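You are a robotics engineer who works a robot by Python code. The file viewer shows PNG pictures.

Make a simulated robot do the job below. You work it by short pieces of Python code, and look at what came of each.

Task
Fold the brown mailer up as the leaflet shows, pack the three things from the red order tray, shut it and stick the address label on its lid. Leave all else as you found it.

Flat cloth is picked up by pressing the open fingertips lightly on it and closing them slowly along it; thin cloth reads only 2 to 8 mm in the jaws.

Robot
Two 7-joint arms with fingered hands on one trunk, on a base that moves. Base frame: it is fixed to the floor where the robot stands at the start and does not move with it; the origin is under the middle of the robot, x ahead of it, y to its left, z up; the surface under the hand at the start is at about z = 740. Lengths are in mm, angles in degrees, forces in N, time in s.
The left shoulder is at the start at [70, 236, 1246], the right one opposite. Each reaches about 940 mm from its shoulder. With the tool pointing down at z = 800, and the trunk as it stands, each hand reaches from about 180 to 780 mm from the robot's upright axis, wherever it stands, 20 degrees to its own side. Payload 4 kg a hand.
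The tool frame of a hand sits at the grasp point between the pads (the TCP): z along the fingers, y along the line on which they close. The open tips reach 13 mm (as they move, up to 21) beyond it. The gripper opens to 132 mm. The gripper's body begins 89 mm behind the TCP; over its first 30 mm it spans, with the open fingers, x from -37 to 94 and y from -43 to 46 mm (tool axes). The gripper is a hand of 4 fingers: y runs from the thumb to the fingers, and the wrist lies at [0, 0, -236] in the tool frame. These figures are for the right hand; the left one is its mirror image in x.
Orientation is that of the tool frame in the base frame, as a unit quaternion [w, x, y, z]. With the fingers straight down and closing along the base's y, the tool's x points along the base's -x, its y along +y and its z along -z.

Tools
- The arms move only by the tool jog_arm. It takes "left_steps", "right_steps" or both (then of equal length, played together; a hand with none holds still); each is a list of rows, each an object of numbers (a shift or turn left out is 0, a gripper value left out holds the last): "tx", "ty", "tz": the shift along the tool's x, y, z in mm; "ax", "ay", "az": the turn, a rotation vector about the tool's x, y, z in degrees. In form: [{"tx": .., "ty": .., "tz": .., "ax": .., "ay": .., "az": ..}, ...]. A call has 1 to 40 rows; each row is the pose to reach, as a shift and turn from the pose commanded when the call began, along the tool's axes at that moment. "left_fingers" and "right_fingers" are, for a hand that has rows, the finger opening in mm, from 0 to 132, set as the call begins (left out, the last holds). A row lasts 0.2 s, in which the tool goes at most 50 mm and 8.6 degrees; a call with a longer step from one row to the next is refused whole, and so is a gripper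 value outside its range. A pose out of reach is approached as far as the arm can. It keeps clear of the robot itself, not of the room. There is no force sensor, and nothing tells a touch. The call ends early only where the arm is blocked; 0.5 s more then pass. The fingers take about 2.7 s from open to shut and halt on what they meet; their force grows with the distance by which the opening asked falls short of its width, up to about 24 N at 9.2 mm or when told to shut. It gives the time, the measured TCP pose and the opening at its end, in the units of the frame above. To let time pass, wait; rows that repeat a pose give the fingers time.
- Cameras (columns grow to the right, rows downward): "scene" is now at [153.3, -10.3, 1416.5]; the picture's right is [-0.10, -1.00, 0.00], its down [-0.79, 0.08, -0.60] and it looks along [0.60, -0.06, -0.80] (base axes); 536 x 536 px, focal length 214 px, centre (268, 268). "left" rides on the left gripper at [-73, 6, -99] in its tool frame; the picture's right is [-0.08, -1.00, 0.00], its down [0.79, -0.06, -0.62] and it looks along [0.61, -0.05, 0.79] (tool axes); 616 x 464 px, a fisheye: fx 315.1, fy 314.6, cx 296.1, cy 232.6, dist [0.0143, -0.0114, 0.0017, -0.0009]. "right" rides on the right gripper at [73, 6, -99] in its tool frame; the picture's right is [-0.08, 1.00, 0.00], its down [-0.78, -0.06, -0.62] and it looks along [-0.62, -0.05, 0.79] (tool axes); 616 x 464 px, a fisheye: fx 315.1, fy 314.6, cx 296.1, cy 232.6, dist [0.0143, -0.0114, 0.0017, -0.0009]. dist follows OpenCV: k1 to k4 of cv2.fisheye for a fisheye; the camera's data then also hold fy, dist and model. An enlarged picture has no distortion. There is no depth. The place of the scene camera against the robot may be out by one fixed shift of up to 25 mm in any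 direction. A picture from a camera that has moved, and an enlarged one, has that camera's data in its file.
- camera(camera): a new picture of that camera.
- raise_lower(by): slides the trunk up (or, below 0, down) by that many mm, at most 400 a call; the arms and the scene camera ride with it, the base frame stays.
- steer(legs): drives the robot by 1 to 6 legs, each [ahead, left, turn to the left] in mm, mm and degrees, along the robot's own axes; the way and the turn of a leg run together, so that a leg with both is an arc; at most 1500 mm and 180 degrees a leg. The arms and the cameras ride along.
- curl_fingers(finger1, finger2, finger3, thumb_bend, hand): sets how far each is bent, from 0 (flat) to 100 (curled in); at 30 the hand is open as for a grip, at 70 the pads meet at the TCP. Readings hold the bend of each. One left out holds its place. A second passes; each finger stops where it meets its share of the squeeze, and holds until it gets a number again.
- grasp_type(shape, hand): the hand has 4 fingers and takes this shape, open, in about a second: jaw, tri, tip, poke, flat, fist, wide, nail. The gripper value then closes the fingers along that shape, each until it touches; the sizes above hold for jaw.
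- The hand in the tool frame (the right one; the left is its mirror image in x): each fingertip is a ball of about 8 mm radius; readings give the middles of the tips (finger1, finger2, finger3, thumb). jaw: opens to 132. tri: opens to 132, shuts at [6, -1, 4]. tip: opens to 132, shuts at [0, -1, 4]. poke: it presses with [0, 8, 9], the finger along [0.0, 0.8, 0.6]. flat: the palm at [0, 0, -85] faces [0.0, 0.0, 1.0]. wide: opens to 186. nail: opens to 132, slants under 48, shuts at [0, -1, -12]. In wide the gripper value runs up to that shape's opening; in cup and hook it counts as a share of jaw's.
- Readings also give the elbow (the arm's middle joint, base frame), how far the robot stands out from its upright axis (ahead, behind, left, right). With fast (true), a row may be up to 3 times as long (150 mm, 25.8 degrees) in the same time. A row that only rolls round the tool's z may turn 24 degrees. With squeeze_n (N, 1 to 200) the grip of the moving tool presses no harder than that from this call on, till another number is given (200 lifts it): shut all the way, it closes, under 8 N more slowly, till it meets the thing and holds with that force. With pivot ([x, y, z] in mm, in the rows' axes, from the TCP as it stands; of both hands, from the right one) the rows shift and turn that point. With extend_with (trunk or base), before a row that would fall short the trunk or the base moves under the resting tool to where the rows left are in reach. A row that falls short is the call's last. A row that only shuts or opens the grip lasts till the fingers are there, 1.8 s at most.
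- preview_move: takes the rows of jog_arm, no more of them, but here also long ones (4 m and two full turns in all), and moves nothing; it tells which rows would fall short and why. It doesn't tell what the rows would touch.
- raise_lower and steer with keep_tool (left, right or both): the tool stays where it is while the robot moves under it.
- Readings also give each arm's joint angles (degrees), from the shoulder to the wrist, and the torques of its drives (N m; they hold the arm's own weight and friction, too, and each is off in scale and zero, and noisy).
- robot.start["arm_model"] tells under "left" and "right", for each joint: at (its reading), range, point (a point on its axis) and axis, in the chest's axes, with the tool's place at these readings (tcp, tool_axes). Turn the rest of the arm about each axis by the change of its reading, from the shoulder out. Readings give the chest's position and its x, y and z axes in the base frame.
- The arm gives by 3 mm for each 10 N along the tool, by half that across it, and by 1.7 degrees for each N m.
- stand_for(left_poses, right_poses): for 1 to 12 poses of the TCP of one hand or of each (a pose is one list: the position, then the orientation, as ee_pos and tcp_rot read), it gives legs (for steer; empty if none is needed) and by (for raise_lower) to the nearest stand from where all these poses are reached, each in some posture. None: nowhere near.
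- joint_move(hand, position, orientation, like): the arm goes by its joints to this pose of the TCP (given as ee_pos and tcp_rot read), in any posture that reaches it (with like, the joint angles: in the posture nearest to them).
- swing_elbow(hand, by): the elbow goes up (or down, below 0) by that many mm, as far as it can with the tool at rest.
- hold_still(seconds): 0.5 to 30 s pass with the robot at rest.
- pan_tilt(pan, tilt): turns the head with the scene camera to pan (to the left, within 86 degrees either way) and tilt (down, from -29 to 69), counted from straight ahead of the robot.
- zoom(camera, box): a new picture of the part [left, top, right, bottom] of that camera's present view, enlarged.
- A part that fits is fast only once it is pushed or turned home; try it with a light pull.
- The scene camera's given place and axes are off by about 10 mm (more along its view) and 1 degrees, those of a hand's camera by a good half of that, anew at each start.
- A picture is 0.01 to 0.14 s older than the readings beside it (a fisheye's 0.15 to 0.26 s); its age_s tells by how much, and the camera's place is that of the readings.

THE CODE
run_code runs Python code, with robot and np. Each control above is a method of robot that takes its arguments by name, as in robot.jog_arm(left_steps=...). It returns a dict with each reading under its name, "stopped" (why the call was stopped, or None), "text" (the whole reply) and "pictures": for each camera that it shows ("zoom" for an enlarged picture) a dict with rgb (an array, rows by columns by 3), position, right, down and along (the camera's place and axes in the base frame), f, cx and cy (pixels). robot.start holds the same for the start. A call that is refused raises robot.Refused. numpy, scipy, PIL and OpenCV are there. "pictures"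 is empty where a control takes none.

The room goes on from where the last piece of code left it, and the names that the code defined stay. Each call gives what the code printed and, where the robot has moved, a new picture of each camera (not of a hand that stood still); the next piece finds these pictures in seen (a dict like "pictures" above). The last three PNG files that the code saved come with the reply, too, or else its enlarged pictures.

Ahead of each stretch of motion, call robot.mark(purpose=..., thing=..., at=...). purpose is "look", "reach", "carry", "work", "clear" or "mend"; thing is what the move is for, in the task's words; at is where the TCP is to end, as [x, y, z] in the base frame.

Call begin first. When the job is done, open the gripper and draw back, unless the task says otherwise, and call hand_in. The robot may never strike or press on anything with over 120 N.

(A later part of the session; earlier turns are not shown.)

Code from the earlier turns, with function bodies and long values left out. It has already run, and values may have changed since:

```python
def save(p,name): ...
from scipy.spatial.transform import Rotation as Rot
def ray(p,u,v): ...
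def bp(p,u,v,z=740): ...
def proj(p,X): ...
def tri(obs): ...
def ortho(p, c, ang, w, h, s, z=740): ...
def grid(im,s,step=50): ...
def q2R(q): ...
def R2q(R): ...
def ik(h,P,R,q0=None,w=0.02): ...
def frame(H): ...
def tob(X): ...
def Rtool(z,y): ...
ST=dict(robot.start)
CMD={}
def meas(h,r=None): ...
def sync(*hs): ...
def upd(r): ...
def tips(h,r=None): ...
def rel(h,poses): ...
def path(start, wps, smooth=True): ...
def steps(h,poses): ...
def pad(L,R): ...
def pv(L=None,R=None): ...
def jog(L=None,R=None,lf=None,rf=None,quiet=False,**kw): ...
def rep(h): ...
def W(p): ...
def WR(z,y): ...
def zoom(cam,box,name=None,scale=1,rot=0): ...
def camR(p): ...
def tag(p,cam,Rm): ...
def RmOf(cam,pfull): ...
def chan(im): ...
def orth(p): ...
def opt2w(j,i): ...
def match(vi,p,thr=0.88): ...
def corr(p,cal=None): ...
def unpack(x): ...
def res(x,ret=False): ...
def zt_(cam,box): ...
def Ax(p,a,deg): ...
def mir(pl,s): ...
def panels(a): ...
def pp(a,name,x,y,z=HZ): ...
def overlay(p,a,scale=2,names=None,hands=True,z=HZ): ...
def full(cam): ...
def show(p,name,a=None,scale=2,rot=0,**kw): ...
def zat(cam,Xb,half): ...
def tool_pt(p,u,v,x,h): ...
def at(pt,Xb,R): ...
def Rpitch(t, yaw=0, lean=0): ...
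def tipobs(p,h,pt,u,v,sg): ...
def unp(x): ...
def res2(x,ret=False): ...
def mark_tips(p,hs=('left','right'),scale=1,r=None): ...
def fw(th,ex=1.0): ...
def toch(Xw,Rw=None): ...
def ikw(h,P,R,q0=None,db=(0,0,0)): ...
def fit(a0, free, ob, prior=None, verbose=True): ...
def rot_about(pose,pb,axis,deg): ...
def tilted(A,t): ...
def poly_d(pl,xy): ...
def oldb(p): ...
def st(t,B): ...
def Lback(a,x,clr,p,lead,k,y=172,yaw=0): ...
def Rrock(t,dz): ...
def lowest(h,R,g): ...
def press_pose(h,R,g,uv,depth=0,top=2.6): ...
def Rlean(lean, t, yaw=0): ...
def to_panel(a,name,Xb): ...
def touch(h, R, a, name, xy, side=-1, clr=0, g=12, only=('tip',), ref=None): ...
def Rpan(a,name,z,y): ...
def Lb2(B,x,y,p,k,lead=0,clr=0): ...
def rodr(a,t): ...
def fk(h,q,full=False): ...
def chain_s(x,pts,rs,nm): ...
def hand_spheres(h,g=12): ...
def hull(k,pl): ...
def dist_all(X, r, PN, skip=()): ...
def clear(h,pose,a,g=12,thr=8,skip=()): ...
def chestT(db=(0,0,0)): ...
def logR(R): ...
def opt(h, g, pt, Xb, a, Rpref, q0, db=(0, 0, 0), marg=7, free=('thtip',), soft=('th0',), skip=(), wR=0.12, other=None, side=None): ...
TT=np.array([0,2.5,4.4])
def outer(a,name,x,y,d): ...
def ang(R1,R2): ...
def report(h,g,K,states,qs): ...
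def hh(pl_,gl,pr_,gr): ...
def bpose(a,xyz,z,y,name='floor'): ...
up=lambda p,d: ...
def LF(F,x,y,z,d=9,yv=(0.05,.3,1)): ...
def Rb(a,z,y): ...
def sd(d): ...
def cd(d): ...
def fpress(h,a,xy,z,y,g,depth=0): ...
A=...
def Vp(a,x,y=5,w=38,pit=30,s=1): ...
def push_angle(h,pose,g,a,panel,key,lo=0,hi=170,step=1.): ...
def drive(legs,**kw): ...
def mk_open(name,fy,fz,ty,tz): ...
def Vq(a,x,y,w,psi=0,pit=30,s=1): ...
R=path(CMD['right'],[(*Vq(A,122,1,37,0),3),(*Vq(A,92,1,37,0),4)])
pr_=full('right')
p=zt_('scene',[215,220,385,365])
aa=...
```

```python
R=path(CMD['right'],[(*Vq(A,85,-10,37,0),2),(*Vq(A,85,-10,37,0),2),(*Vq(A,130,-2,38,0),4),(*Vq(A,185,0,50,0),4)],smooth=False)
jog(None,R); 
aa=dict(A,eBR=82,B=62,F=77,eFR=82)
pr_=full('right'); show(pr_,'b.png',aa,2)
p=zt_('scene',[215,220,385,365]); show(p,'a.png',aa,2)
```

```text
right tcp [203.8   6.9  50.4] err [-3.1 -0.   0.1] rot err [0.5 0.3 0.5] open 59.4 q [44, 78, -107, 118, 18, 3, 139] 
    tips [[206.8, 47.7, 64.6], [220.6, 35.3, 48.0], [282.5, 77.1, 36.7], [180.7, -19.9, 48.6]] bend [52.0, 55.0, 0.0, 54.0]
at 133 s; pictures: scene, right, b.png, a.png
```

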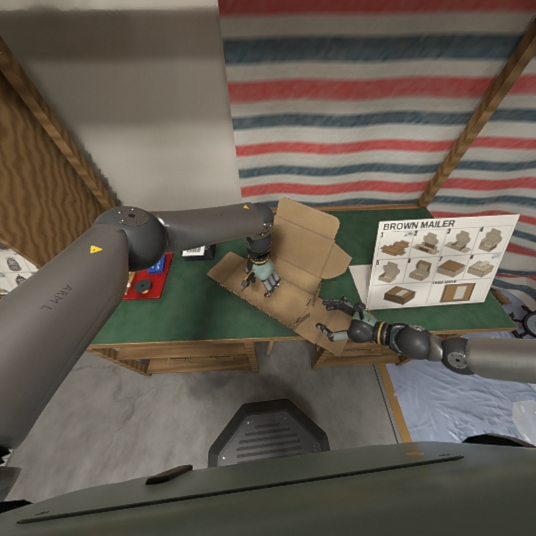

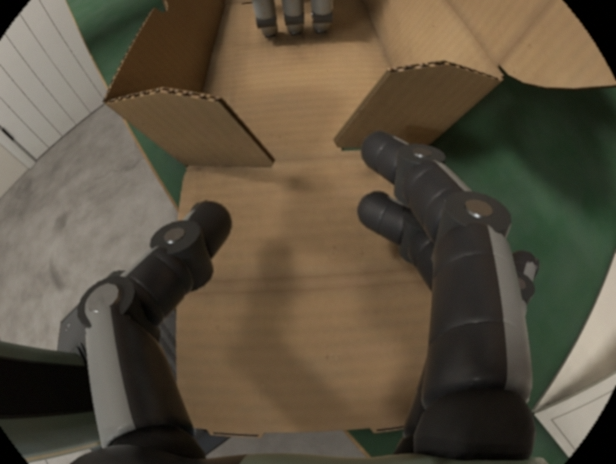

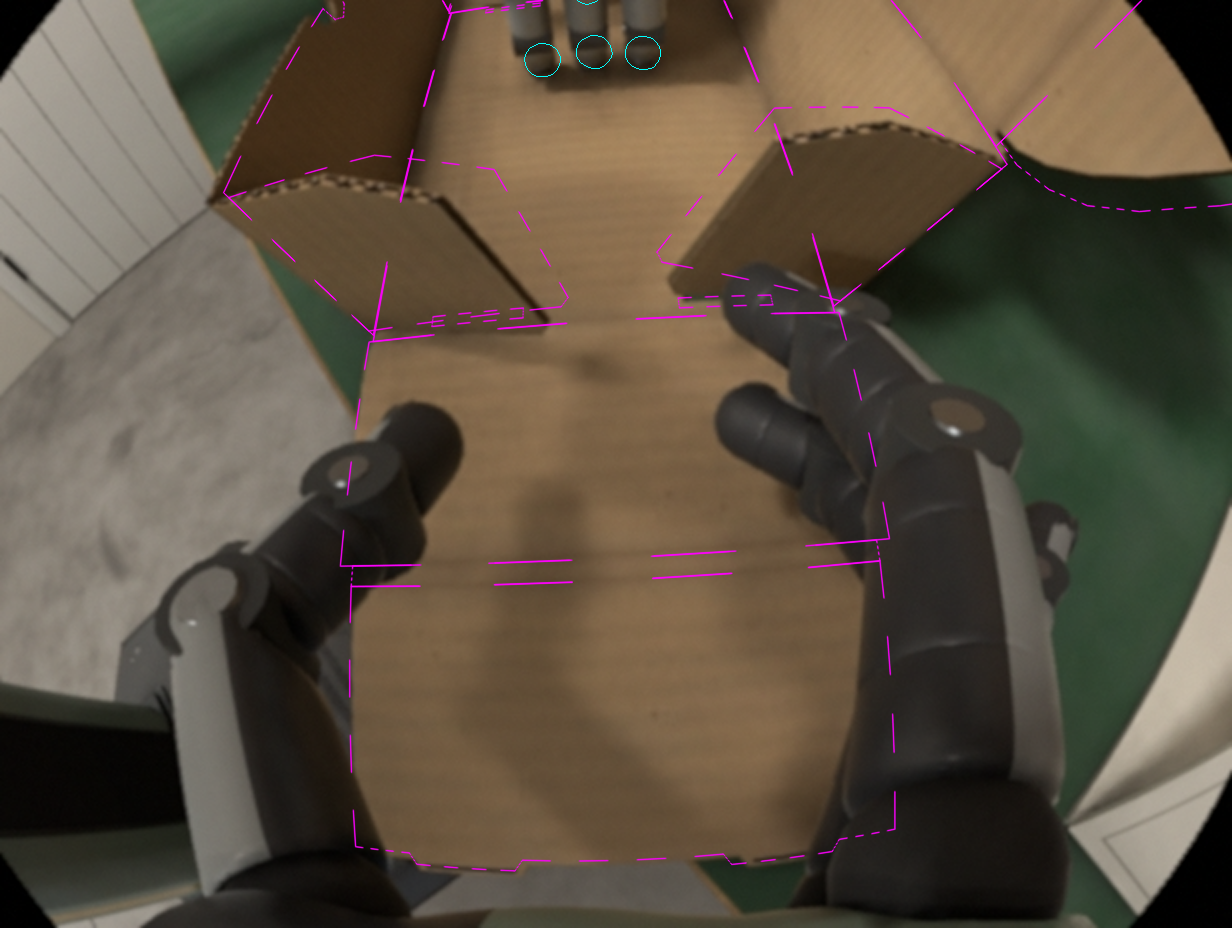

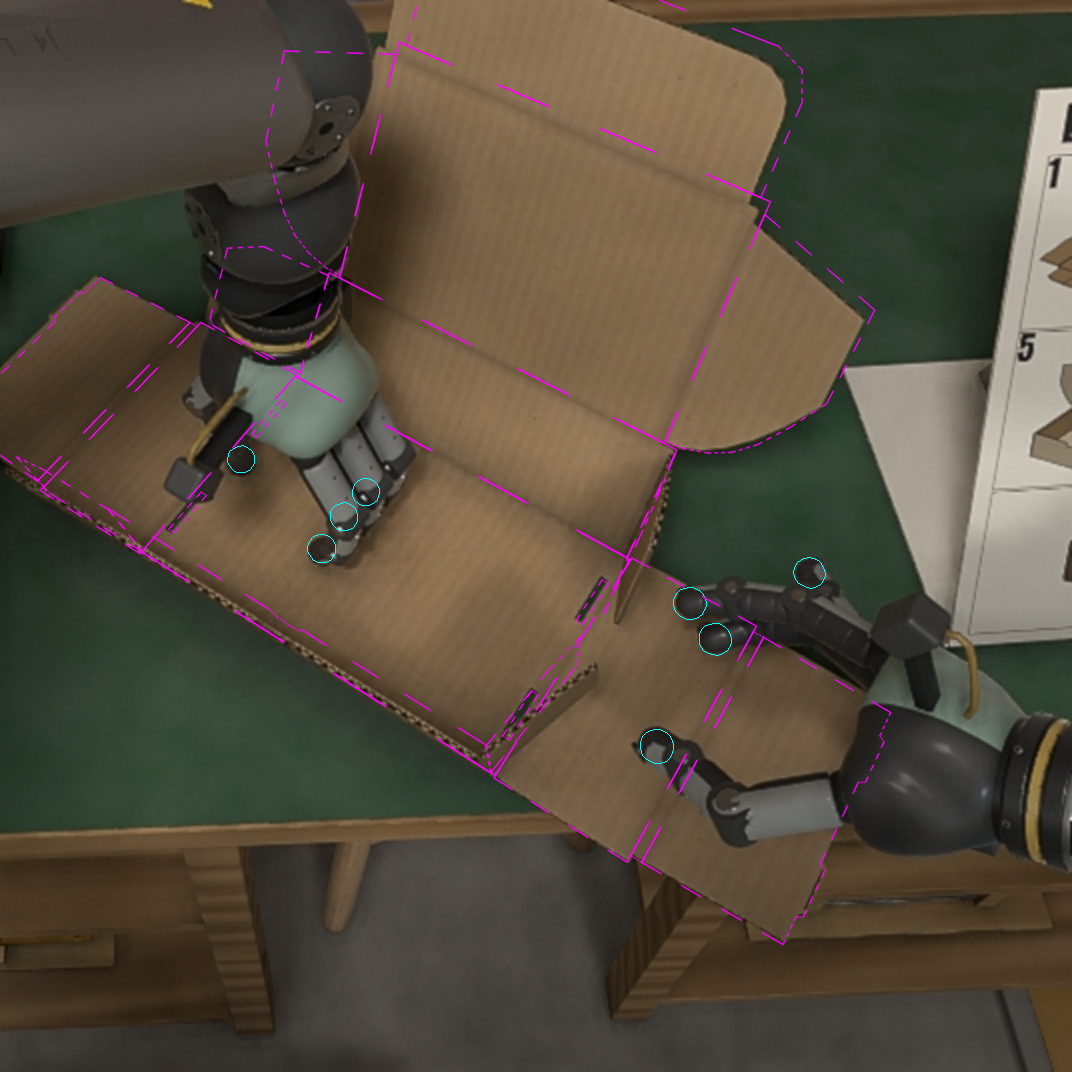

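```python
A=fit(aa,['F','B','eFR','eBR','lid'],[(p,2,'eFR',186.5,-133,596,665),(p,2,'eFR',114.5,-148.5,482,759),(p,2,'eBR',114.5,149,674,451),(p,2,'wR',172.5,271,863,321),(pr_,2,'eBR',186.5,134,780,143),(pr_,2,'eBR',162,146.5,890,126),(pr_,2,'eFR',186.5,-133,444,199),(pr_,2,'eFR',162,-145.5,330,179),(pr_,2,'eFR',114.5,-148.5,213,202),(pr_,2,'eFR',186.5,-80,548,327)])
show(pr_,'b.png',A,2)
print(to_panel(A,'floor',pp(A,'eFR',186.5,-80,0)).round(),to_panel(A,'floor',pp(A,'eBR',186.5,80,0)).round())
for n,pts in (('eFR',[(162,-145.5),(186.5,-133)]),('eBR',[(162,146.5),(186.5,134)])):
    for x,y in pts: print(n,to_panel(A,'floor',pp(A,n,x,y,1.5)).round())
```

```text
{'F': 72.0, 'B': 63.6, 'eFR': 71.4, 'eBR': 74.2, 'lid': 10.1} res [1.9, 2.1, 1.6, 1.7, 0.2, 0.4, 0.6, 0.7, 1.1, 1.4]
[139. -13.  26.] [136.  16.  36.]
eFR [130. -55.  82.]
eFR [137. -29.  77.]
eBR [127.  66.  85.]
eBR [134.  40.  84.]
at 133 s; pictures: b.png
```

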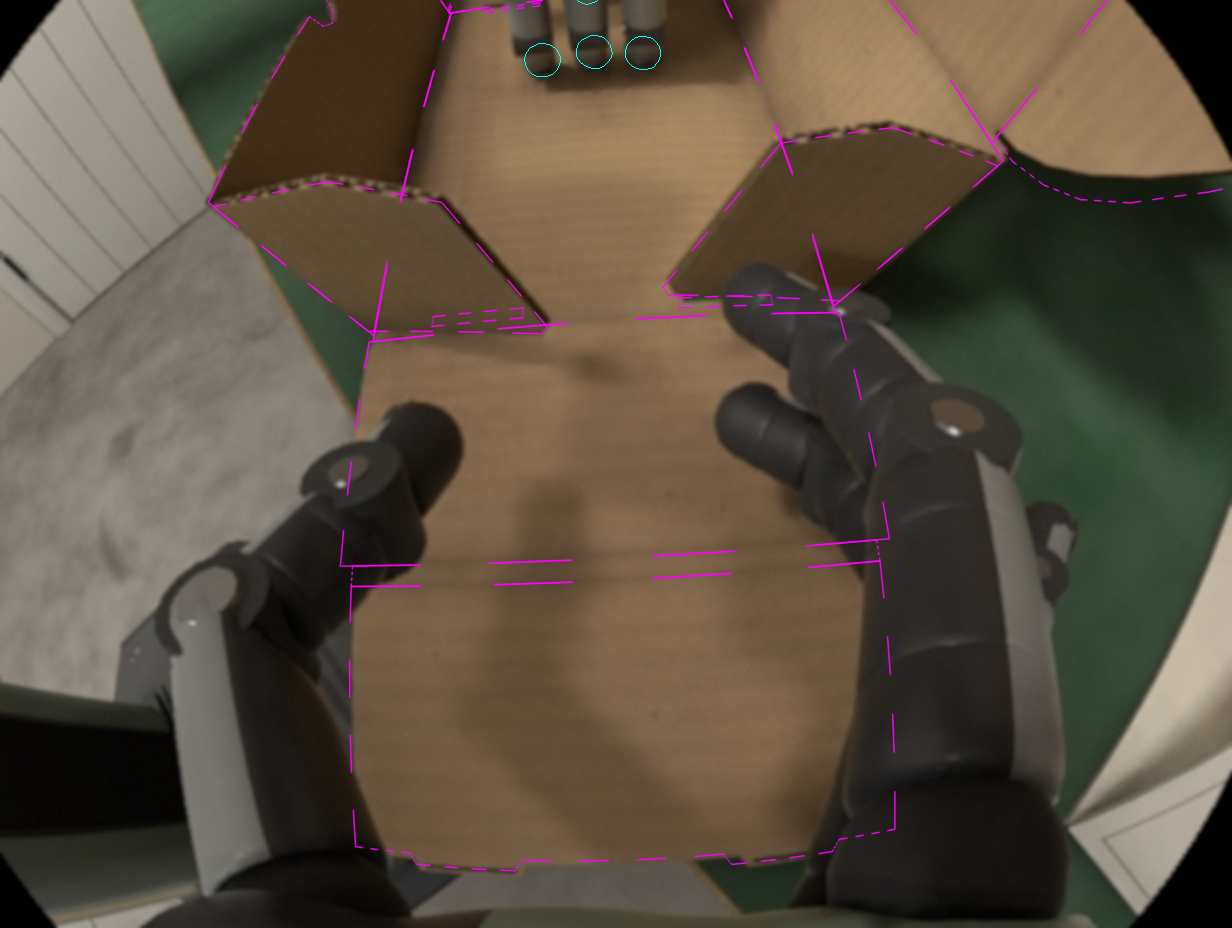

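```python
def Pk(a,X,pit,psi=0,s=1,roll=0):
    z=np.array([-s*cd(pit)*cd(psi),-cd(pit)*sd(psi),-sd(pit)]); R=Rpan(a,'floor',z,[-s*sd(psi),cd(psi),0])
    R=R@Rot.from_euler('z',roll,degrees=True).as_matrix()
    return at(TT,X,R),R
fl=lambda a,x,y,w: pp(a,'floor',x,y,w)
K=[(Pk(A,fl(A,250,-25,45),25),3),(Pk(A,fl(A,296,-42,22),14),3),(Pk(A,fl(A,294,-44,-16),6),2),(Pk(A,fl(A,258,-44,-14),5),3)]
R=path(CMD['right'],[(*k,n) for k,n in K])
for k in R: print(to_panel(A,'floor',tob(k[0])).round(),clear('right',k,A,'poke',12))
_=pv(None,R)
for S_,x,pt in [(0,258,5),(10,257,7),(20,255,9),(32,252,12),(45,249,15),(60,248,17),(75,248,19),(90,248,21)]:
    a=dict(A,SR=S_); k=Pk(A,outer(a,'IR',x,-44,9),pt); r=ikw('right',*k)
    print(S_,to_panel(A,'floor',tob(k[0])).round(),np.round(r[0]).astype(int),r[1],clear('right',k,a,'poke',8))
```

```text
[211. -10.  50.] {}
[234. -20.  48.] {}
[254. -28.  47.] {}
[274. -35.  42.] {}
[292. -41.  34.] {}
[300. -45.  23.] {}
[300. -46.   1.] {'IR': ('thtip', 12)}
[298. -46. -16.] {}
[292. -47. -15.] {'IR': ('thtip', 11)}
[280. -47. -15.] {'IR': ('th0', 6)}
[262. -47. -14.] {'IR': ('th1', 2)}
R steps 11 (np.float64(27.7), np.float64(4.0))
every row is in reach
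right fingertips at the last pose, as now bent (base frame): [[547.0, -453.0, 750.0], [543.0, -461.0, 727.0], [605.0, -497.0, 706.0], [477.0, -445.0, 727.0]]
0 [262. -47.  -9.] [-23  59 -46  91  24  46 126] 0.0 {'IR': ('th1', -3)}
10 [261. -47.  16.] [-18  66 -56  98  32  40 130] 0.0 {'IR': ('th1', -1)}
20 [255. -46.  40.] [-15  72 -61 105  34  34 131] 0.0 {'IR': ('thtip', 0)}
32 [241. -47.  65.] [-11  77 -64 112  33  27 131] 0.0 {'IR': ('thtip', 0)}
45 [222. -47.  89.] [ -7  80 -66 119  30  20 130] 0.0 {'IR': ('thtip', 0)}
60 [196. -47. 111.] [ -3  82 -64 125  25  13 131] 0.0 {'IR': ('thtip', 0)}
75 [165. -47. 127.] [ -2  80 -60 128  19   5 132] 0.0 {'IR': ('thtip', 0)}
90 [132. -47. 134.] [  4  76 -58 130  12  -2 134] 0.0 {'IR': ('thtip', 0)}
at 133 s; pictures: scene
```

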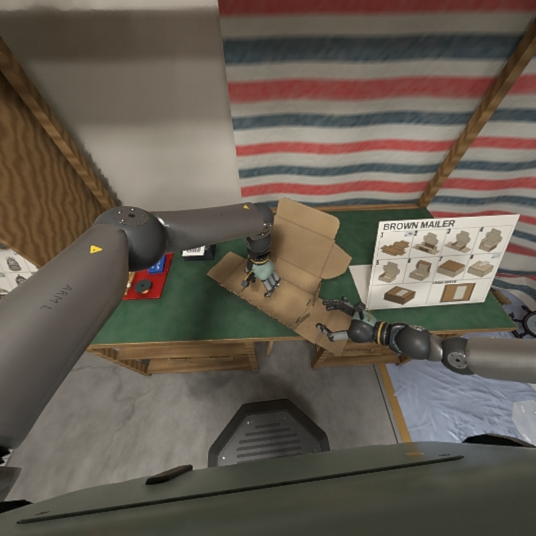

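```python
robot.mark(purpose='reach',thing='right side wall of the mailer',at=R[-1][0].round().tolist())
upd(robot.grasp_type(shape='poke',hand='right'))
jog(None,R,squeeze_n=200); print(ST['right_fingertips'])
pr_=full('right'); show(pr_,'b.png',A,2)
```

```text
right tcp [239.7 -76.4 -12.3] err [-1.6  0.2  1. ] rot err [0.5 0.  0.6] open 0.0 q [16, 60, -107, 84, 66, 35, 148] 
    tips [[270.5, -86.2, 13.3], [272.9, -86.4, -9.5], [274.5, -88.1, -32.1], [238.3, -74.0, -11.8]] bend [80.0, 81.0, 81.0, 34.0]
[[22.9, 10.3, -32.7], [0.0, 11.4, -32.9], [-22.7, 10.8, -33.3], [0.7, 1.1, 2.5]]
at 138 s; pictures: scene, right, b.png
```

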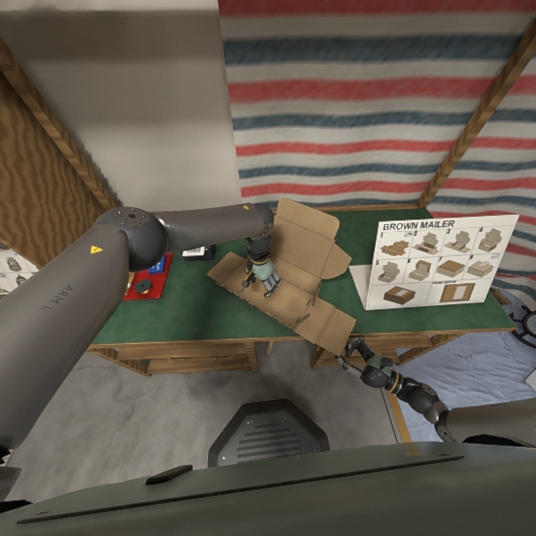

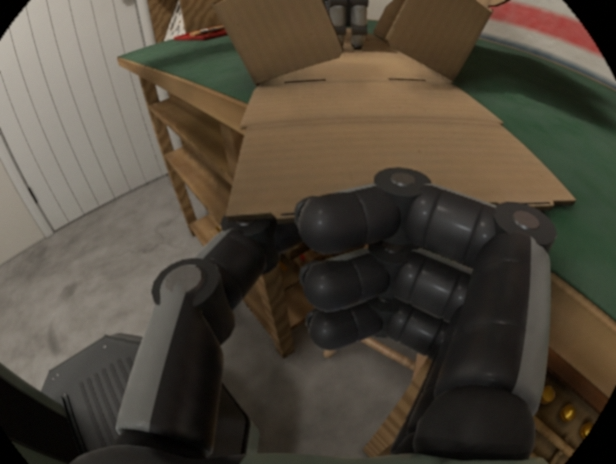

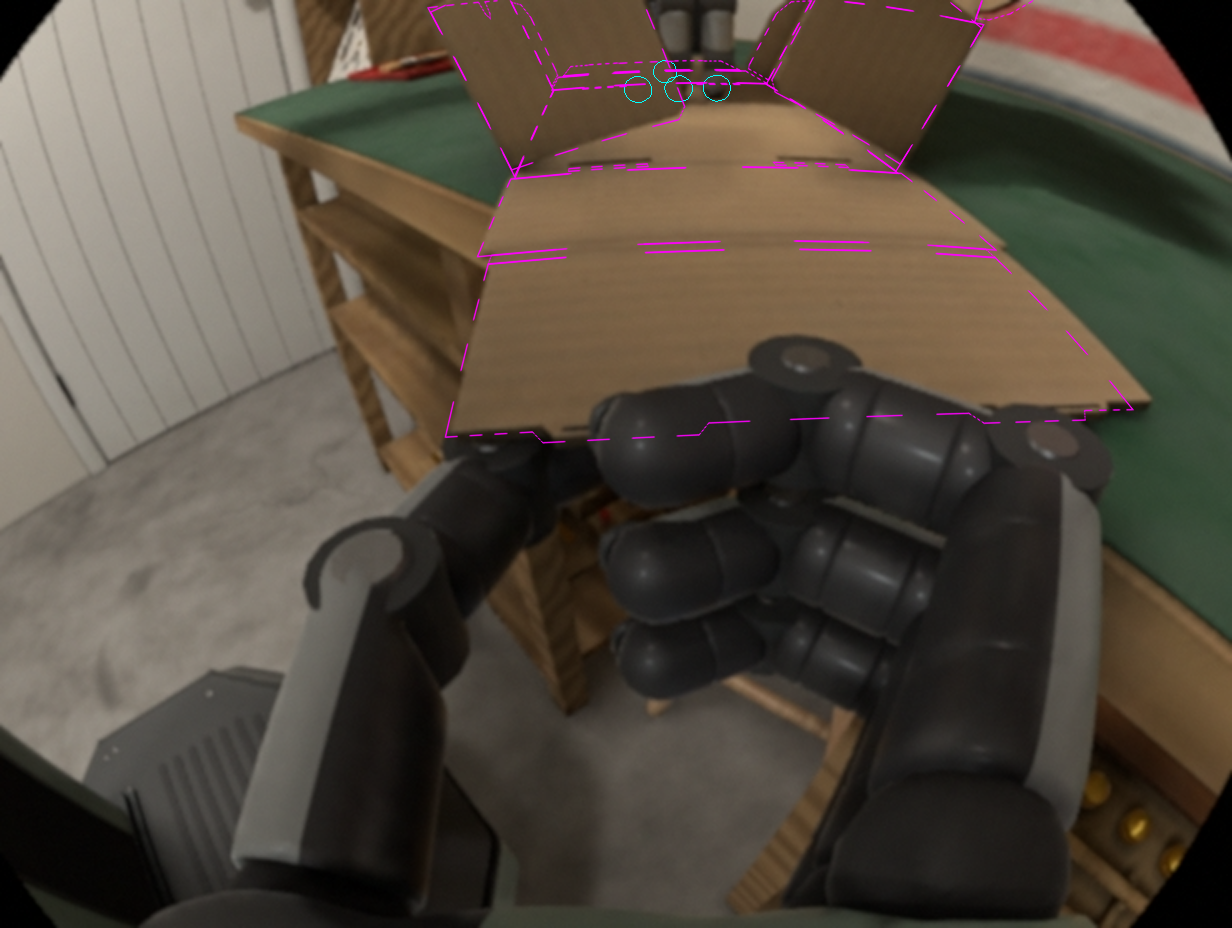

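```python
K=[Pk(A,outer(dict(A,SR=S_),'IR',x,-44,9),pt) for S_,x,pt in [(10,256,6),(22,253,8),(34,249,11),(46,246,14)]]
robot.mark(purpose='work',thing='right side wall of the mailer',at=K[-1][0].round().tolist())
jog(None,path(CMD['right'],[(*k,2) for k in K])); rep('left')
aa=dict(A,SR=44)
pr_=full('right'); show(pr_,'b.png',aa,2)
p=zt_('scene',[215,220,385,365]); show(p,'a.png',aa,2)
```

```text
right tcp [205.7 -50.9  88.5] err [-0.3 -0.5  0.1] rot err [0.4 0.2 0.3] open 0.0 q [30, 80, -108, 118, 40, 20, 132] 
    tips [[233.0, -58.3, 118.5], [238.2, -60.6, 96.3], [242.5, -64.4, 74.3], [201.6, -48.8, 87.8]] bend [80.0, 81.0, 81.0, 34.0]
left tcp [  7.2 157.6  15.8] err [-1.4  3.5  6.3] rot err [-0.2 -0.4  0.4] open 56.1 q [82, -5, -115, 54, -65, 8, 22] 
    tips [[22.7, 118.2, 10.6], [35.9, 135.8, 10.4], [50.1, 155.2, 10.8], [-23.7, 180.0, 12.2]] bend [53.0, 53.0, 53.0, 53.0]
at 140 s; pictures: scene, right, b.png, a.png
```

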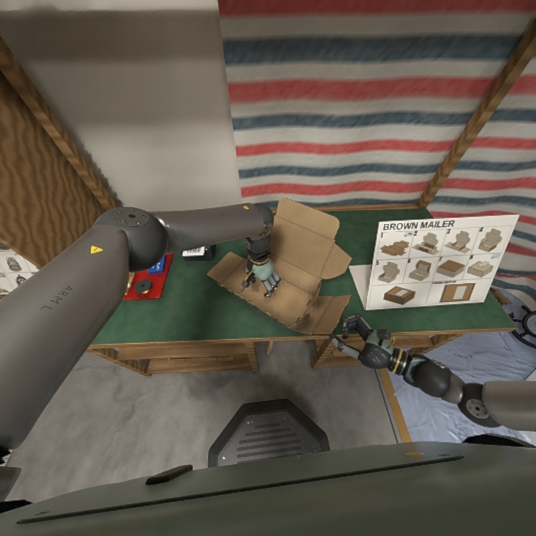

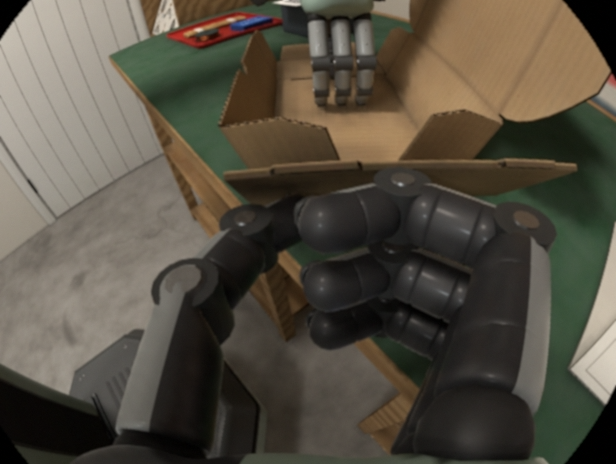

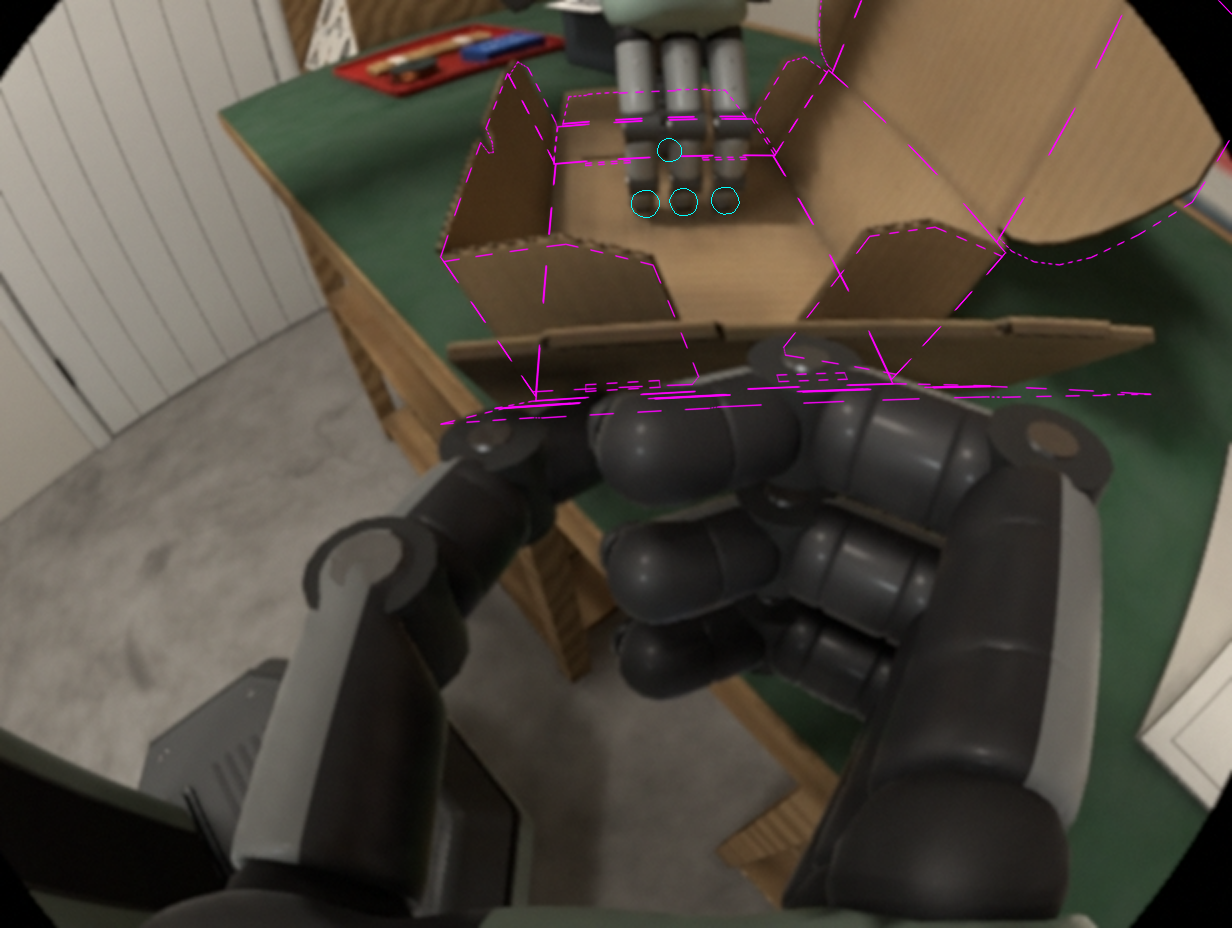

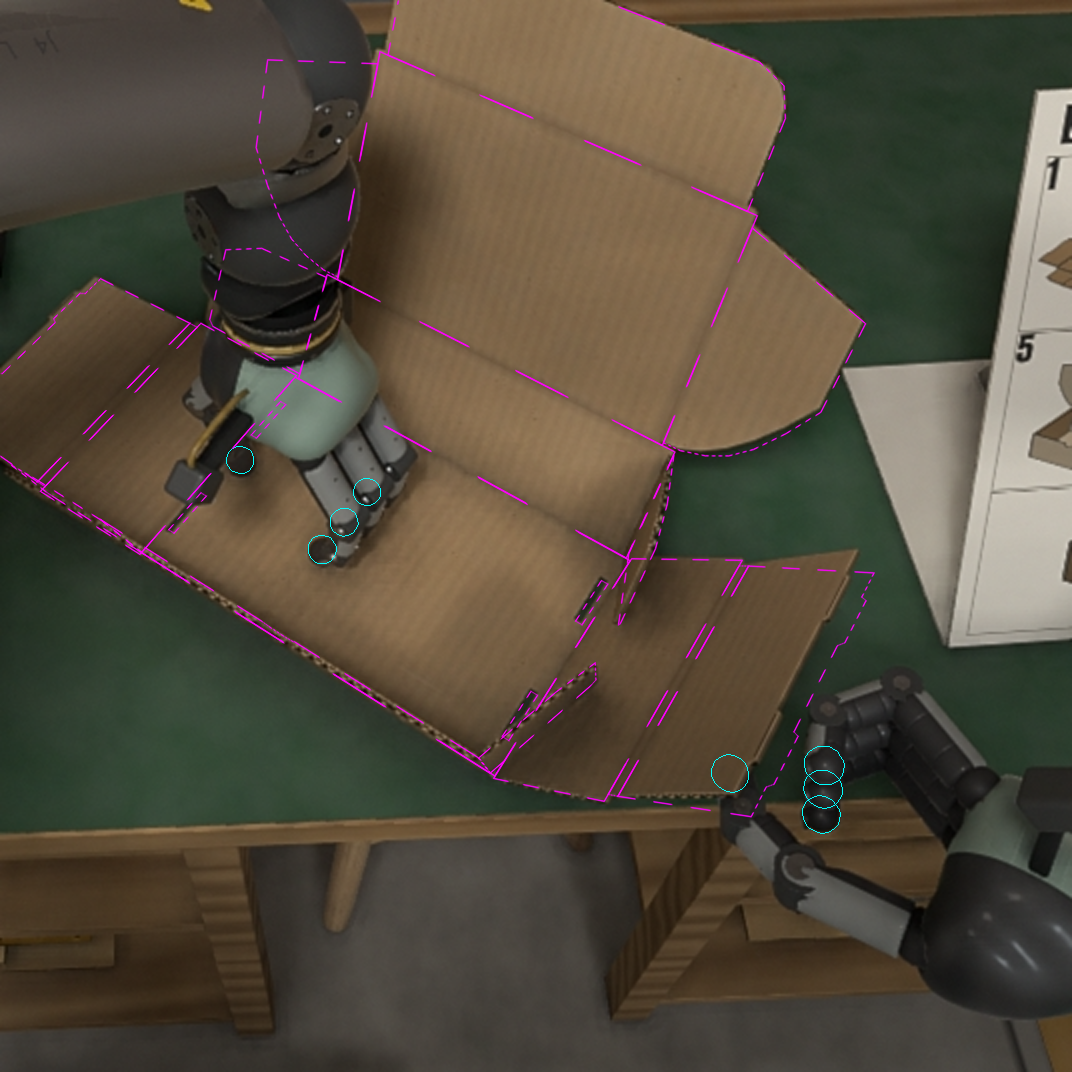

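```python
aa=fit(dict(aa,rR=7,IR=7),['SR','rR','IR'],[(p,2,'IR',272,70.5,857,549),(p,2,'SR',193,-77.5,607,801),(p,2,'SR',193,77.5,742,560),(pr_,2,'IR',272,70.5,1153,335),(pr_,2,'IR',272,-70.5,447,352)],prior={'rR':10,'IR':10})
print(to_panel(aa,'IR',tob(tips('right')[3])).round(1))
K=[Pk(A,outer(dict(A,SR=S_,rR=c/2,IR=c/2),'IR',x,-42,8),pt) for S_,c,x,pt in [(55,15,246,17),(66,17,246,20),(77,20,246,24),(87,24,247,29)]]
for k in K: print(to_panel(A,'floor',tob(k[0])).round(), np.round(ikw('right',*k)[0]), hh(meas('left'),56,k,'poke'))
jog(None,path(CMD['right'],[(*k,2) for k in K])); rep('left')
aa=dict(A,SR=86,rR=12,IR=12,eFR=86,eBR=86)
pr_=full('right'); show(pr_,'b.png',aa,2)
p=zt_('scene',[215,220,385,365]); show(p,'a.png',aa,2)
```

```text
{'SR': 43.3, 'rR': 5.2, 'IR': 5.7} res [2.6, 1.3, 0.4, 2.1, 1.9]
[244.9 -47.9 -11.9]
[193. -44. 111.] [ -3.  81. -63. 124.  24.  12. 131.] ('f12', 'thtip', 196)
[169. -45. 124.] [ -1.  81. -60. 128.  18.   5. 133.] ('f12', 'thtip', 175)
[142. -44. 131.] [  2.  78. -55. 131.   9.  -4. 135.] ('f12', 'thtip', 150)
[116. -44. 134.] [  5.  73. -49. 132.  -3. -13. 140.] ('palm', 'thtip', 125)
right tcp [123.1  11.2 134.7] err [-1.6 -1.4  0.7] rot err [0.6 0.2 0.1] open 0.0 q [49, 77, -102, 133, 11, -13, 141] 
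    tips [[143.4, 8.7, 170.5], [153.0, 3.1, 150.4], [161.7, -4.0, 130.7], [119.3, 13.0, 132.9]] bend [80.0, 81.0, 81.0, 34.0]
left tcp [  7.2 157.8  15.8] err [-1.4  3.6  6.3] rot err [-0.3 -0.2  0.3] open 56.1 q [82, -5, -115, 54, -66, 8, 22] 
    tips [[22.6, 118.2, 10.5], [35.8, 135.9, 10.3], [50.6, 154.4, 10.9], [-23.8, 180.2, 12.3]] bend [53.0, 53.0, 53.0, 53.0]
at 143 s; pictures: scene, right, b.png, a.png
```

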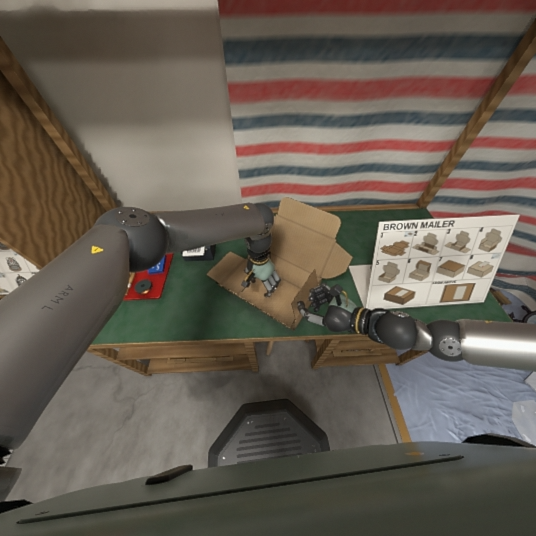

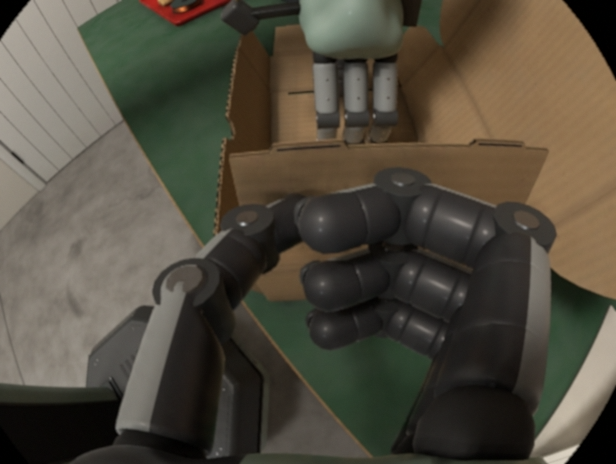

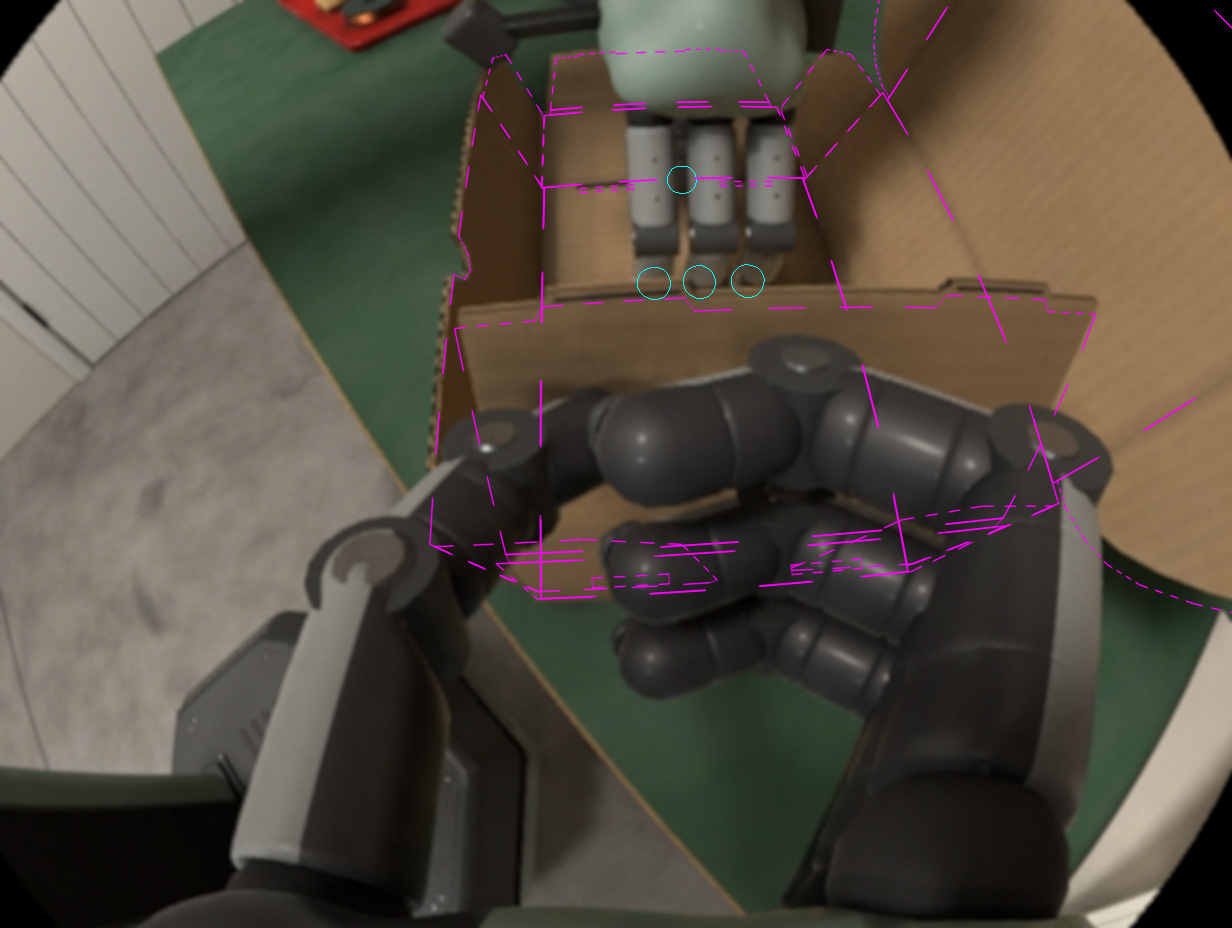

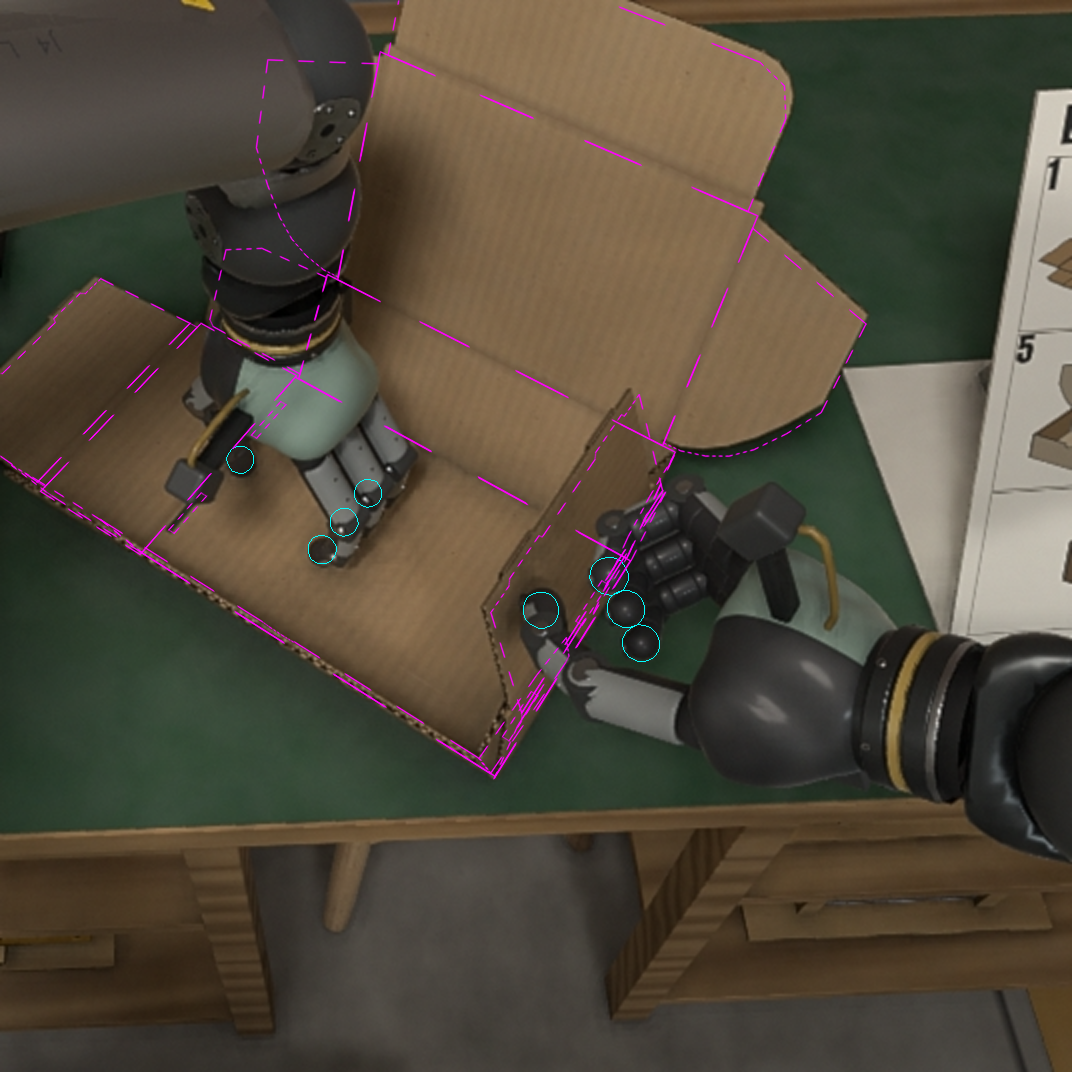

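```python
K=[Pk(A,outer(dict(A,SR=90,rR=c/2,IR=c/2),'IR',x,-41,10),pt) for c,x,pt in [(37,249,35),(52,251,43),(66,252,50)]]
for k in K: print(to_panel(A,'floor',tob(k[0])).round(), np.round(ikw('right',*k)[0]), hh(meas('left'),56,k,'poke'))
jog(None,path(CMD['right'],[(*k,2) for k in K])); rep('left')
aa=dict(A,SR=90,rR=33,IR=33,eFR=100,eBR=100)
pr_=full('right'); show(pr_,'b.png',aa,2)
p=zt_('scene',[260,245,350,350]); show(p,'a.png',aa,2)
pl_=full('left'); show(pl_,'c.png',aa,2)
```

```text
[ 98. -44. 133.] [ 11.  69. -48. 133. -16. -21. 146.] ('palm', 'thtip', 108)
[ 84. -44. 127.] [ 27.  65. -56. 132. -31. -28. 159.] ('f12', 'thtip', 94)
[ 73. -44. 118.] [ 25.  53. -44. 129. -55. -34. 167.] ('f12', 'thtip', 82)
right tcp [ 88.6  36.5 121.4] err [-2.4 -2.3  3.1] rot err [0.8 0.2 0.5] open 0.0 q [57, 62, -84, 131, -35, -31, 172] 
    tips [[97.6, 42.3, 161.2], [112.5, 33.0, 146.5], [126.3, 22.3, 132.0], [86.5, 37.4, 118.1]] bend [80.0, 81.0, 81.0, 34.0]
left tcp [  7.  157.9  16. ] err [-1.6  3.8  6.5] rot err [-0.1 -0.1  0.1] open 55.2 q [82, -5, -115, 54, -66, 8, 22] 
    tips [[22.3, 118.4, 10.6], [35.6, 136.0, 10.4], [49.9, 154.1, 11.6], [-22.5, 179.2, 11.7]] bend [53.0, 53.0, 53.0, 54.0]
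at 145 s; pictures: scene, right, b.png, a.png, c.png
```

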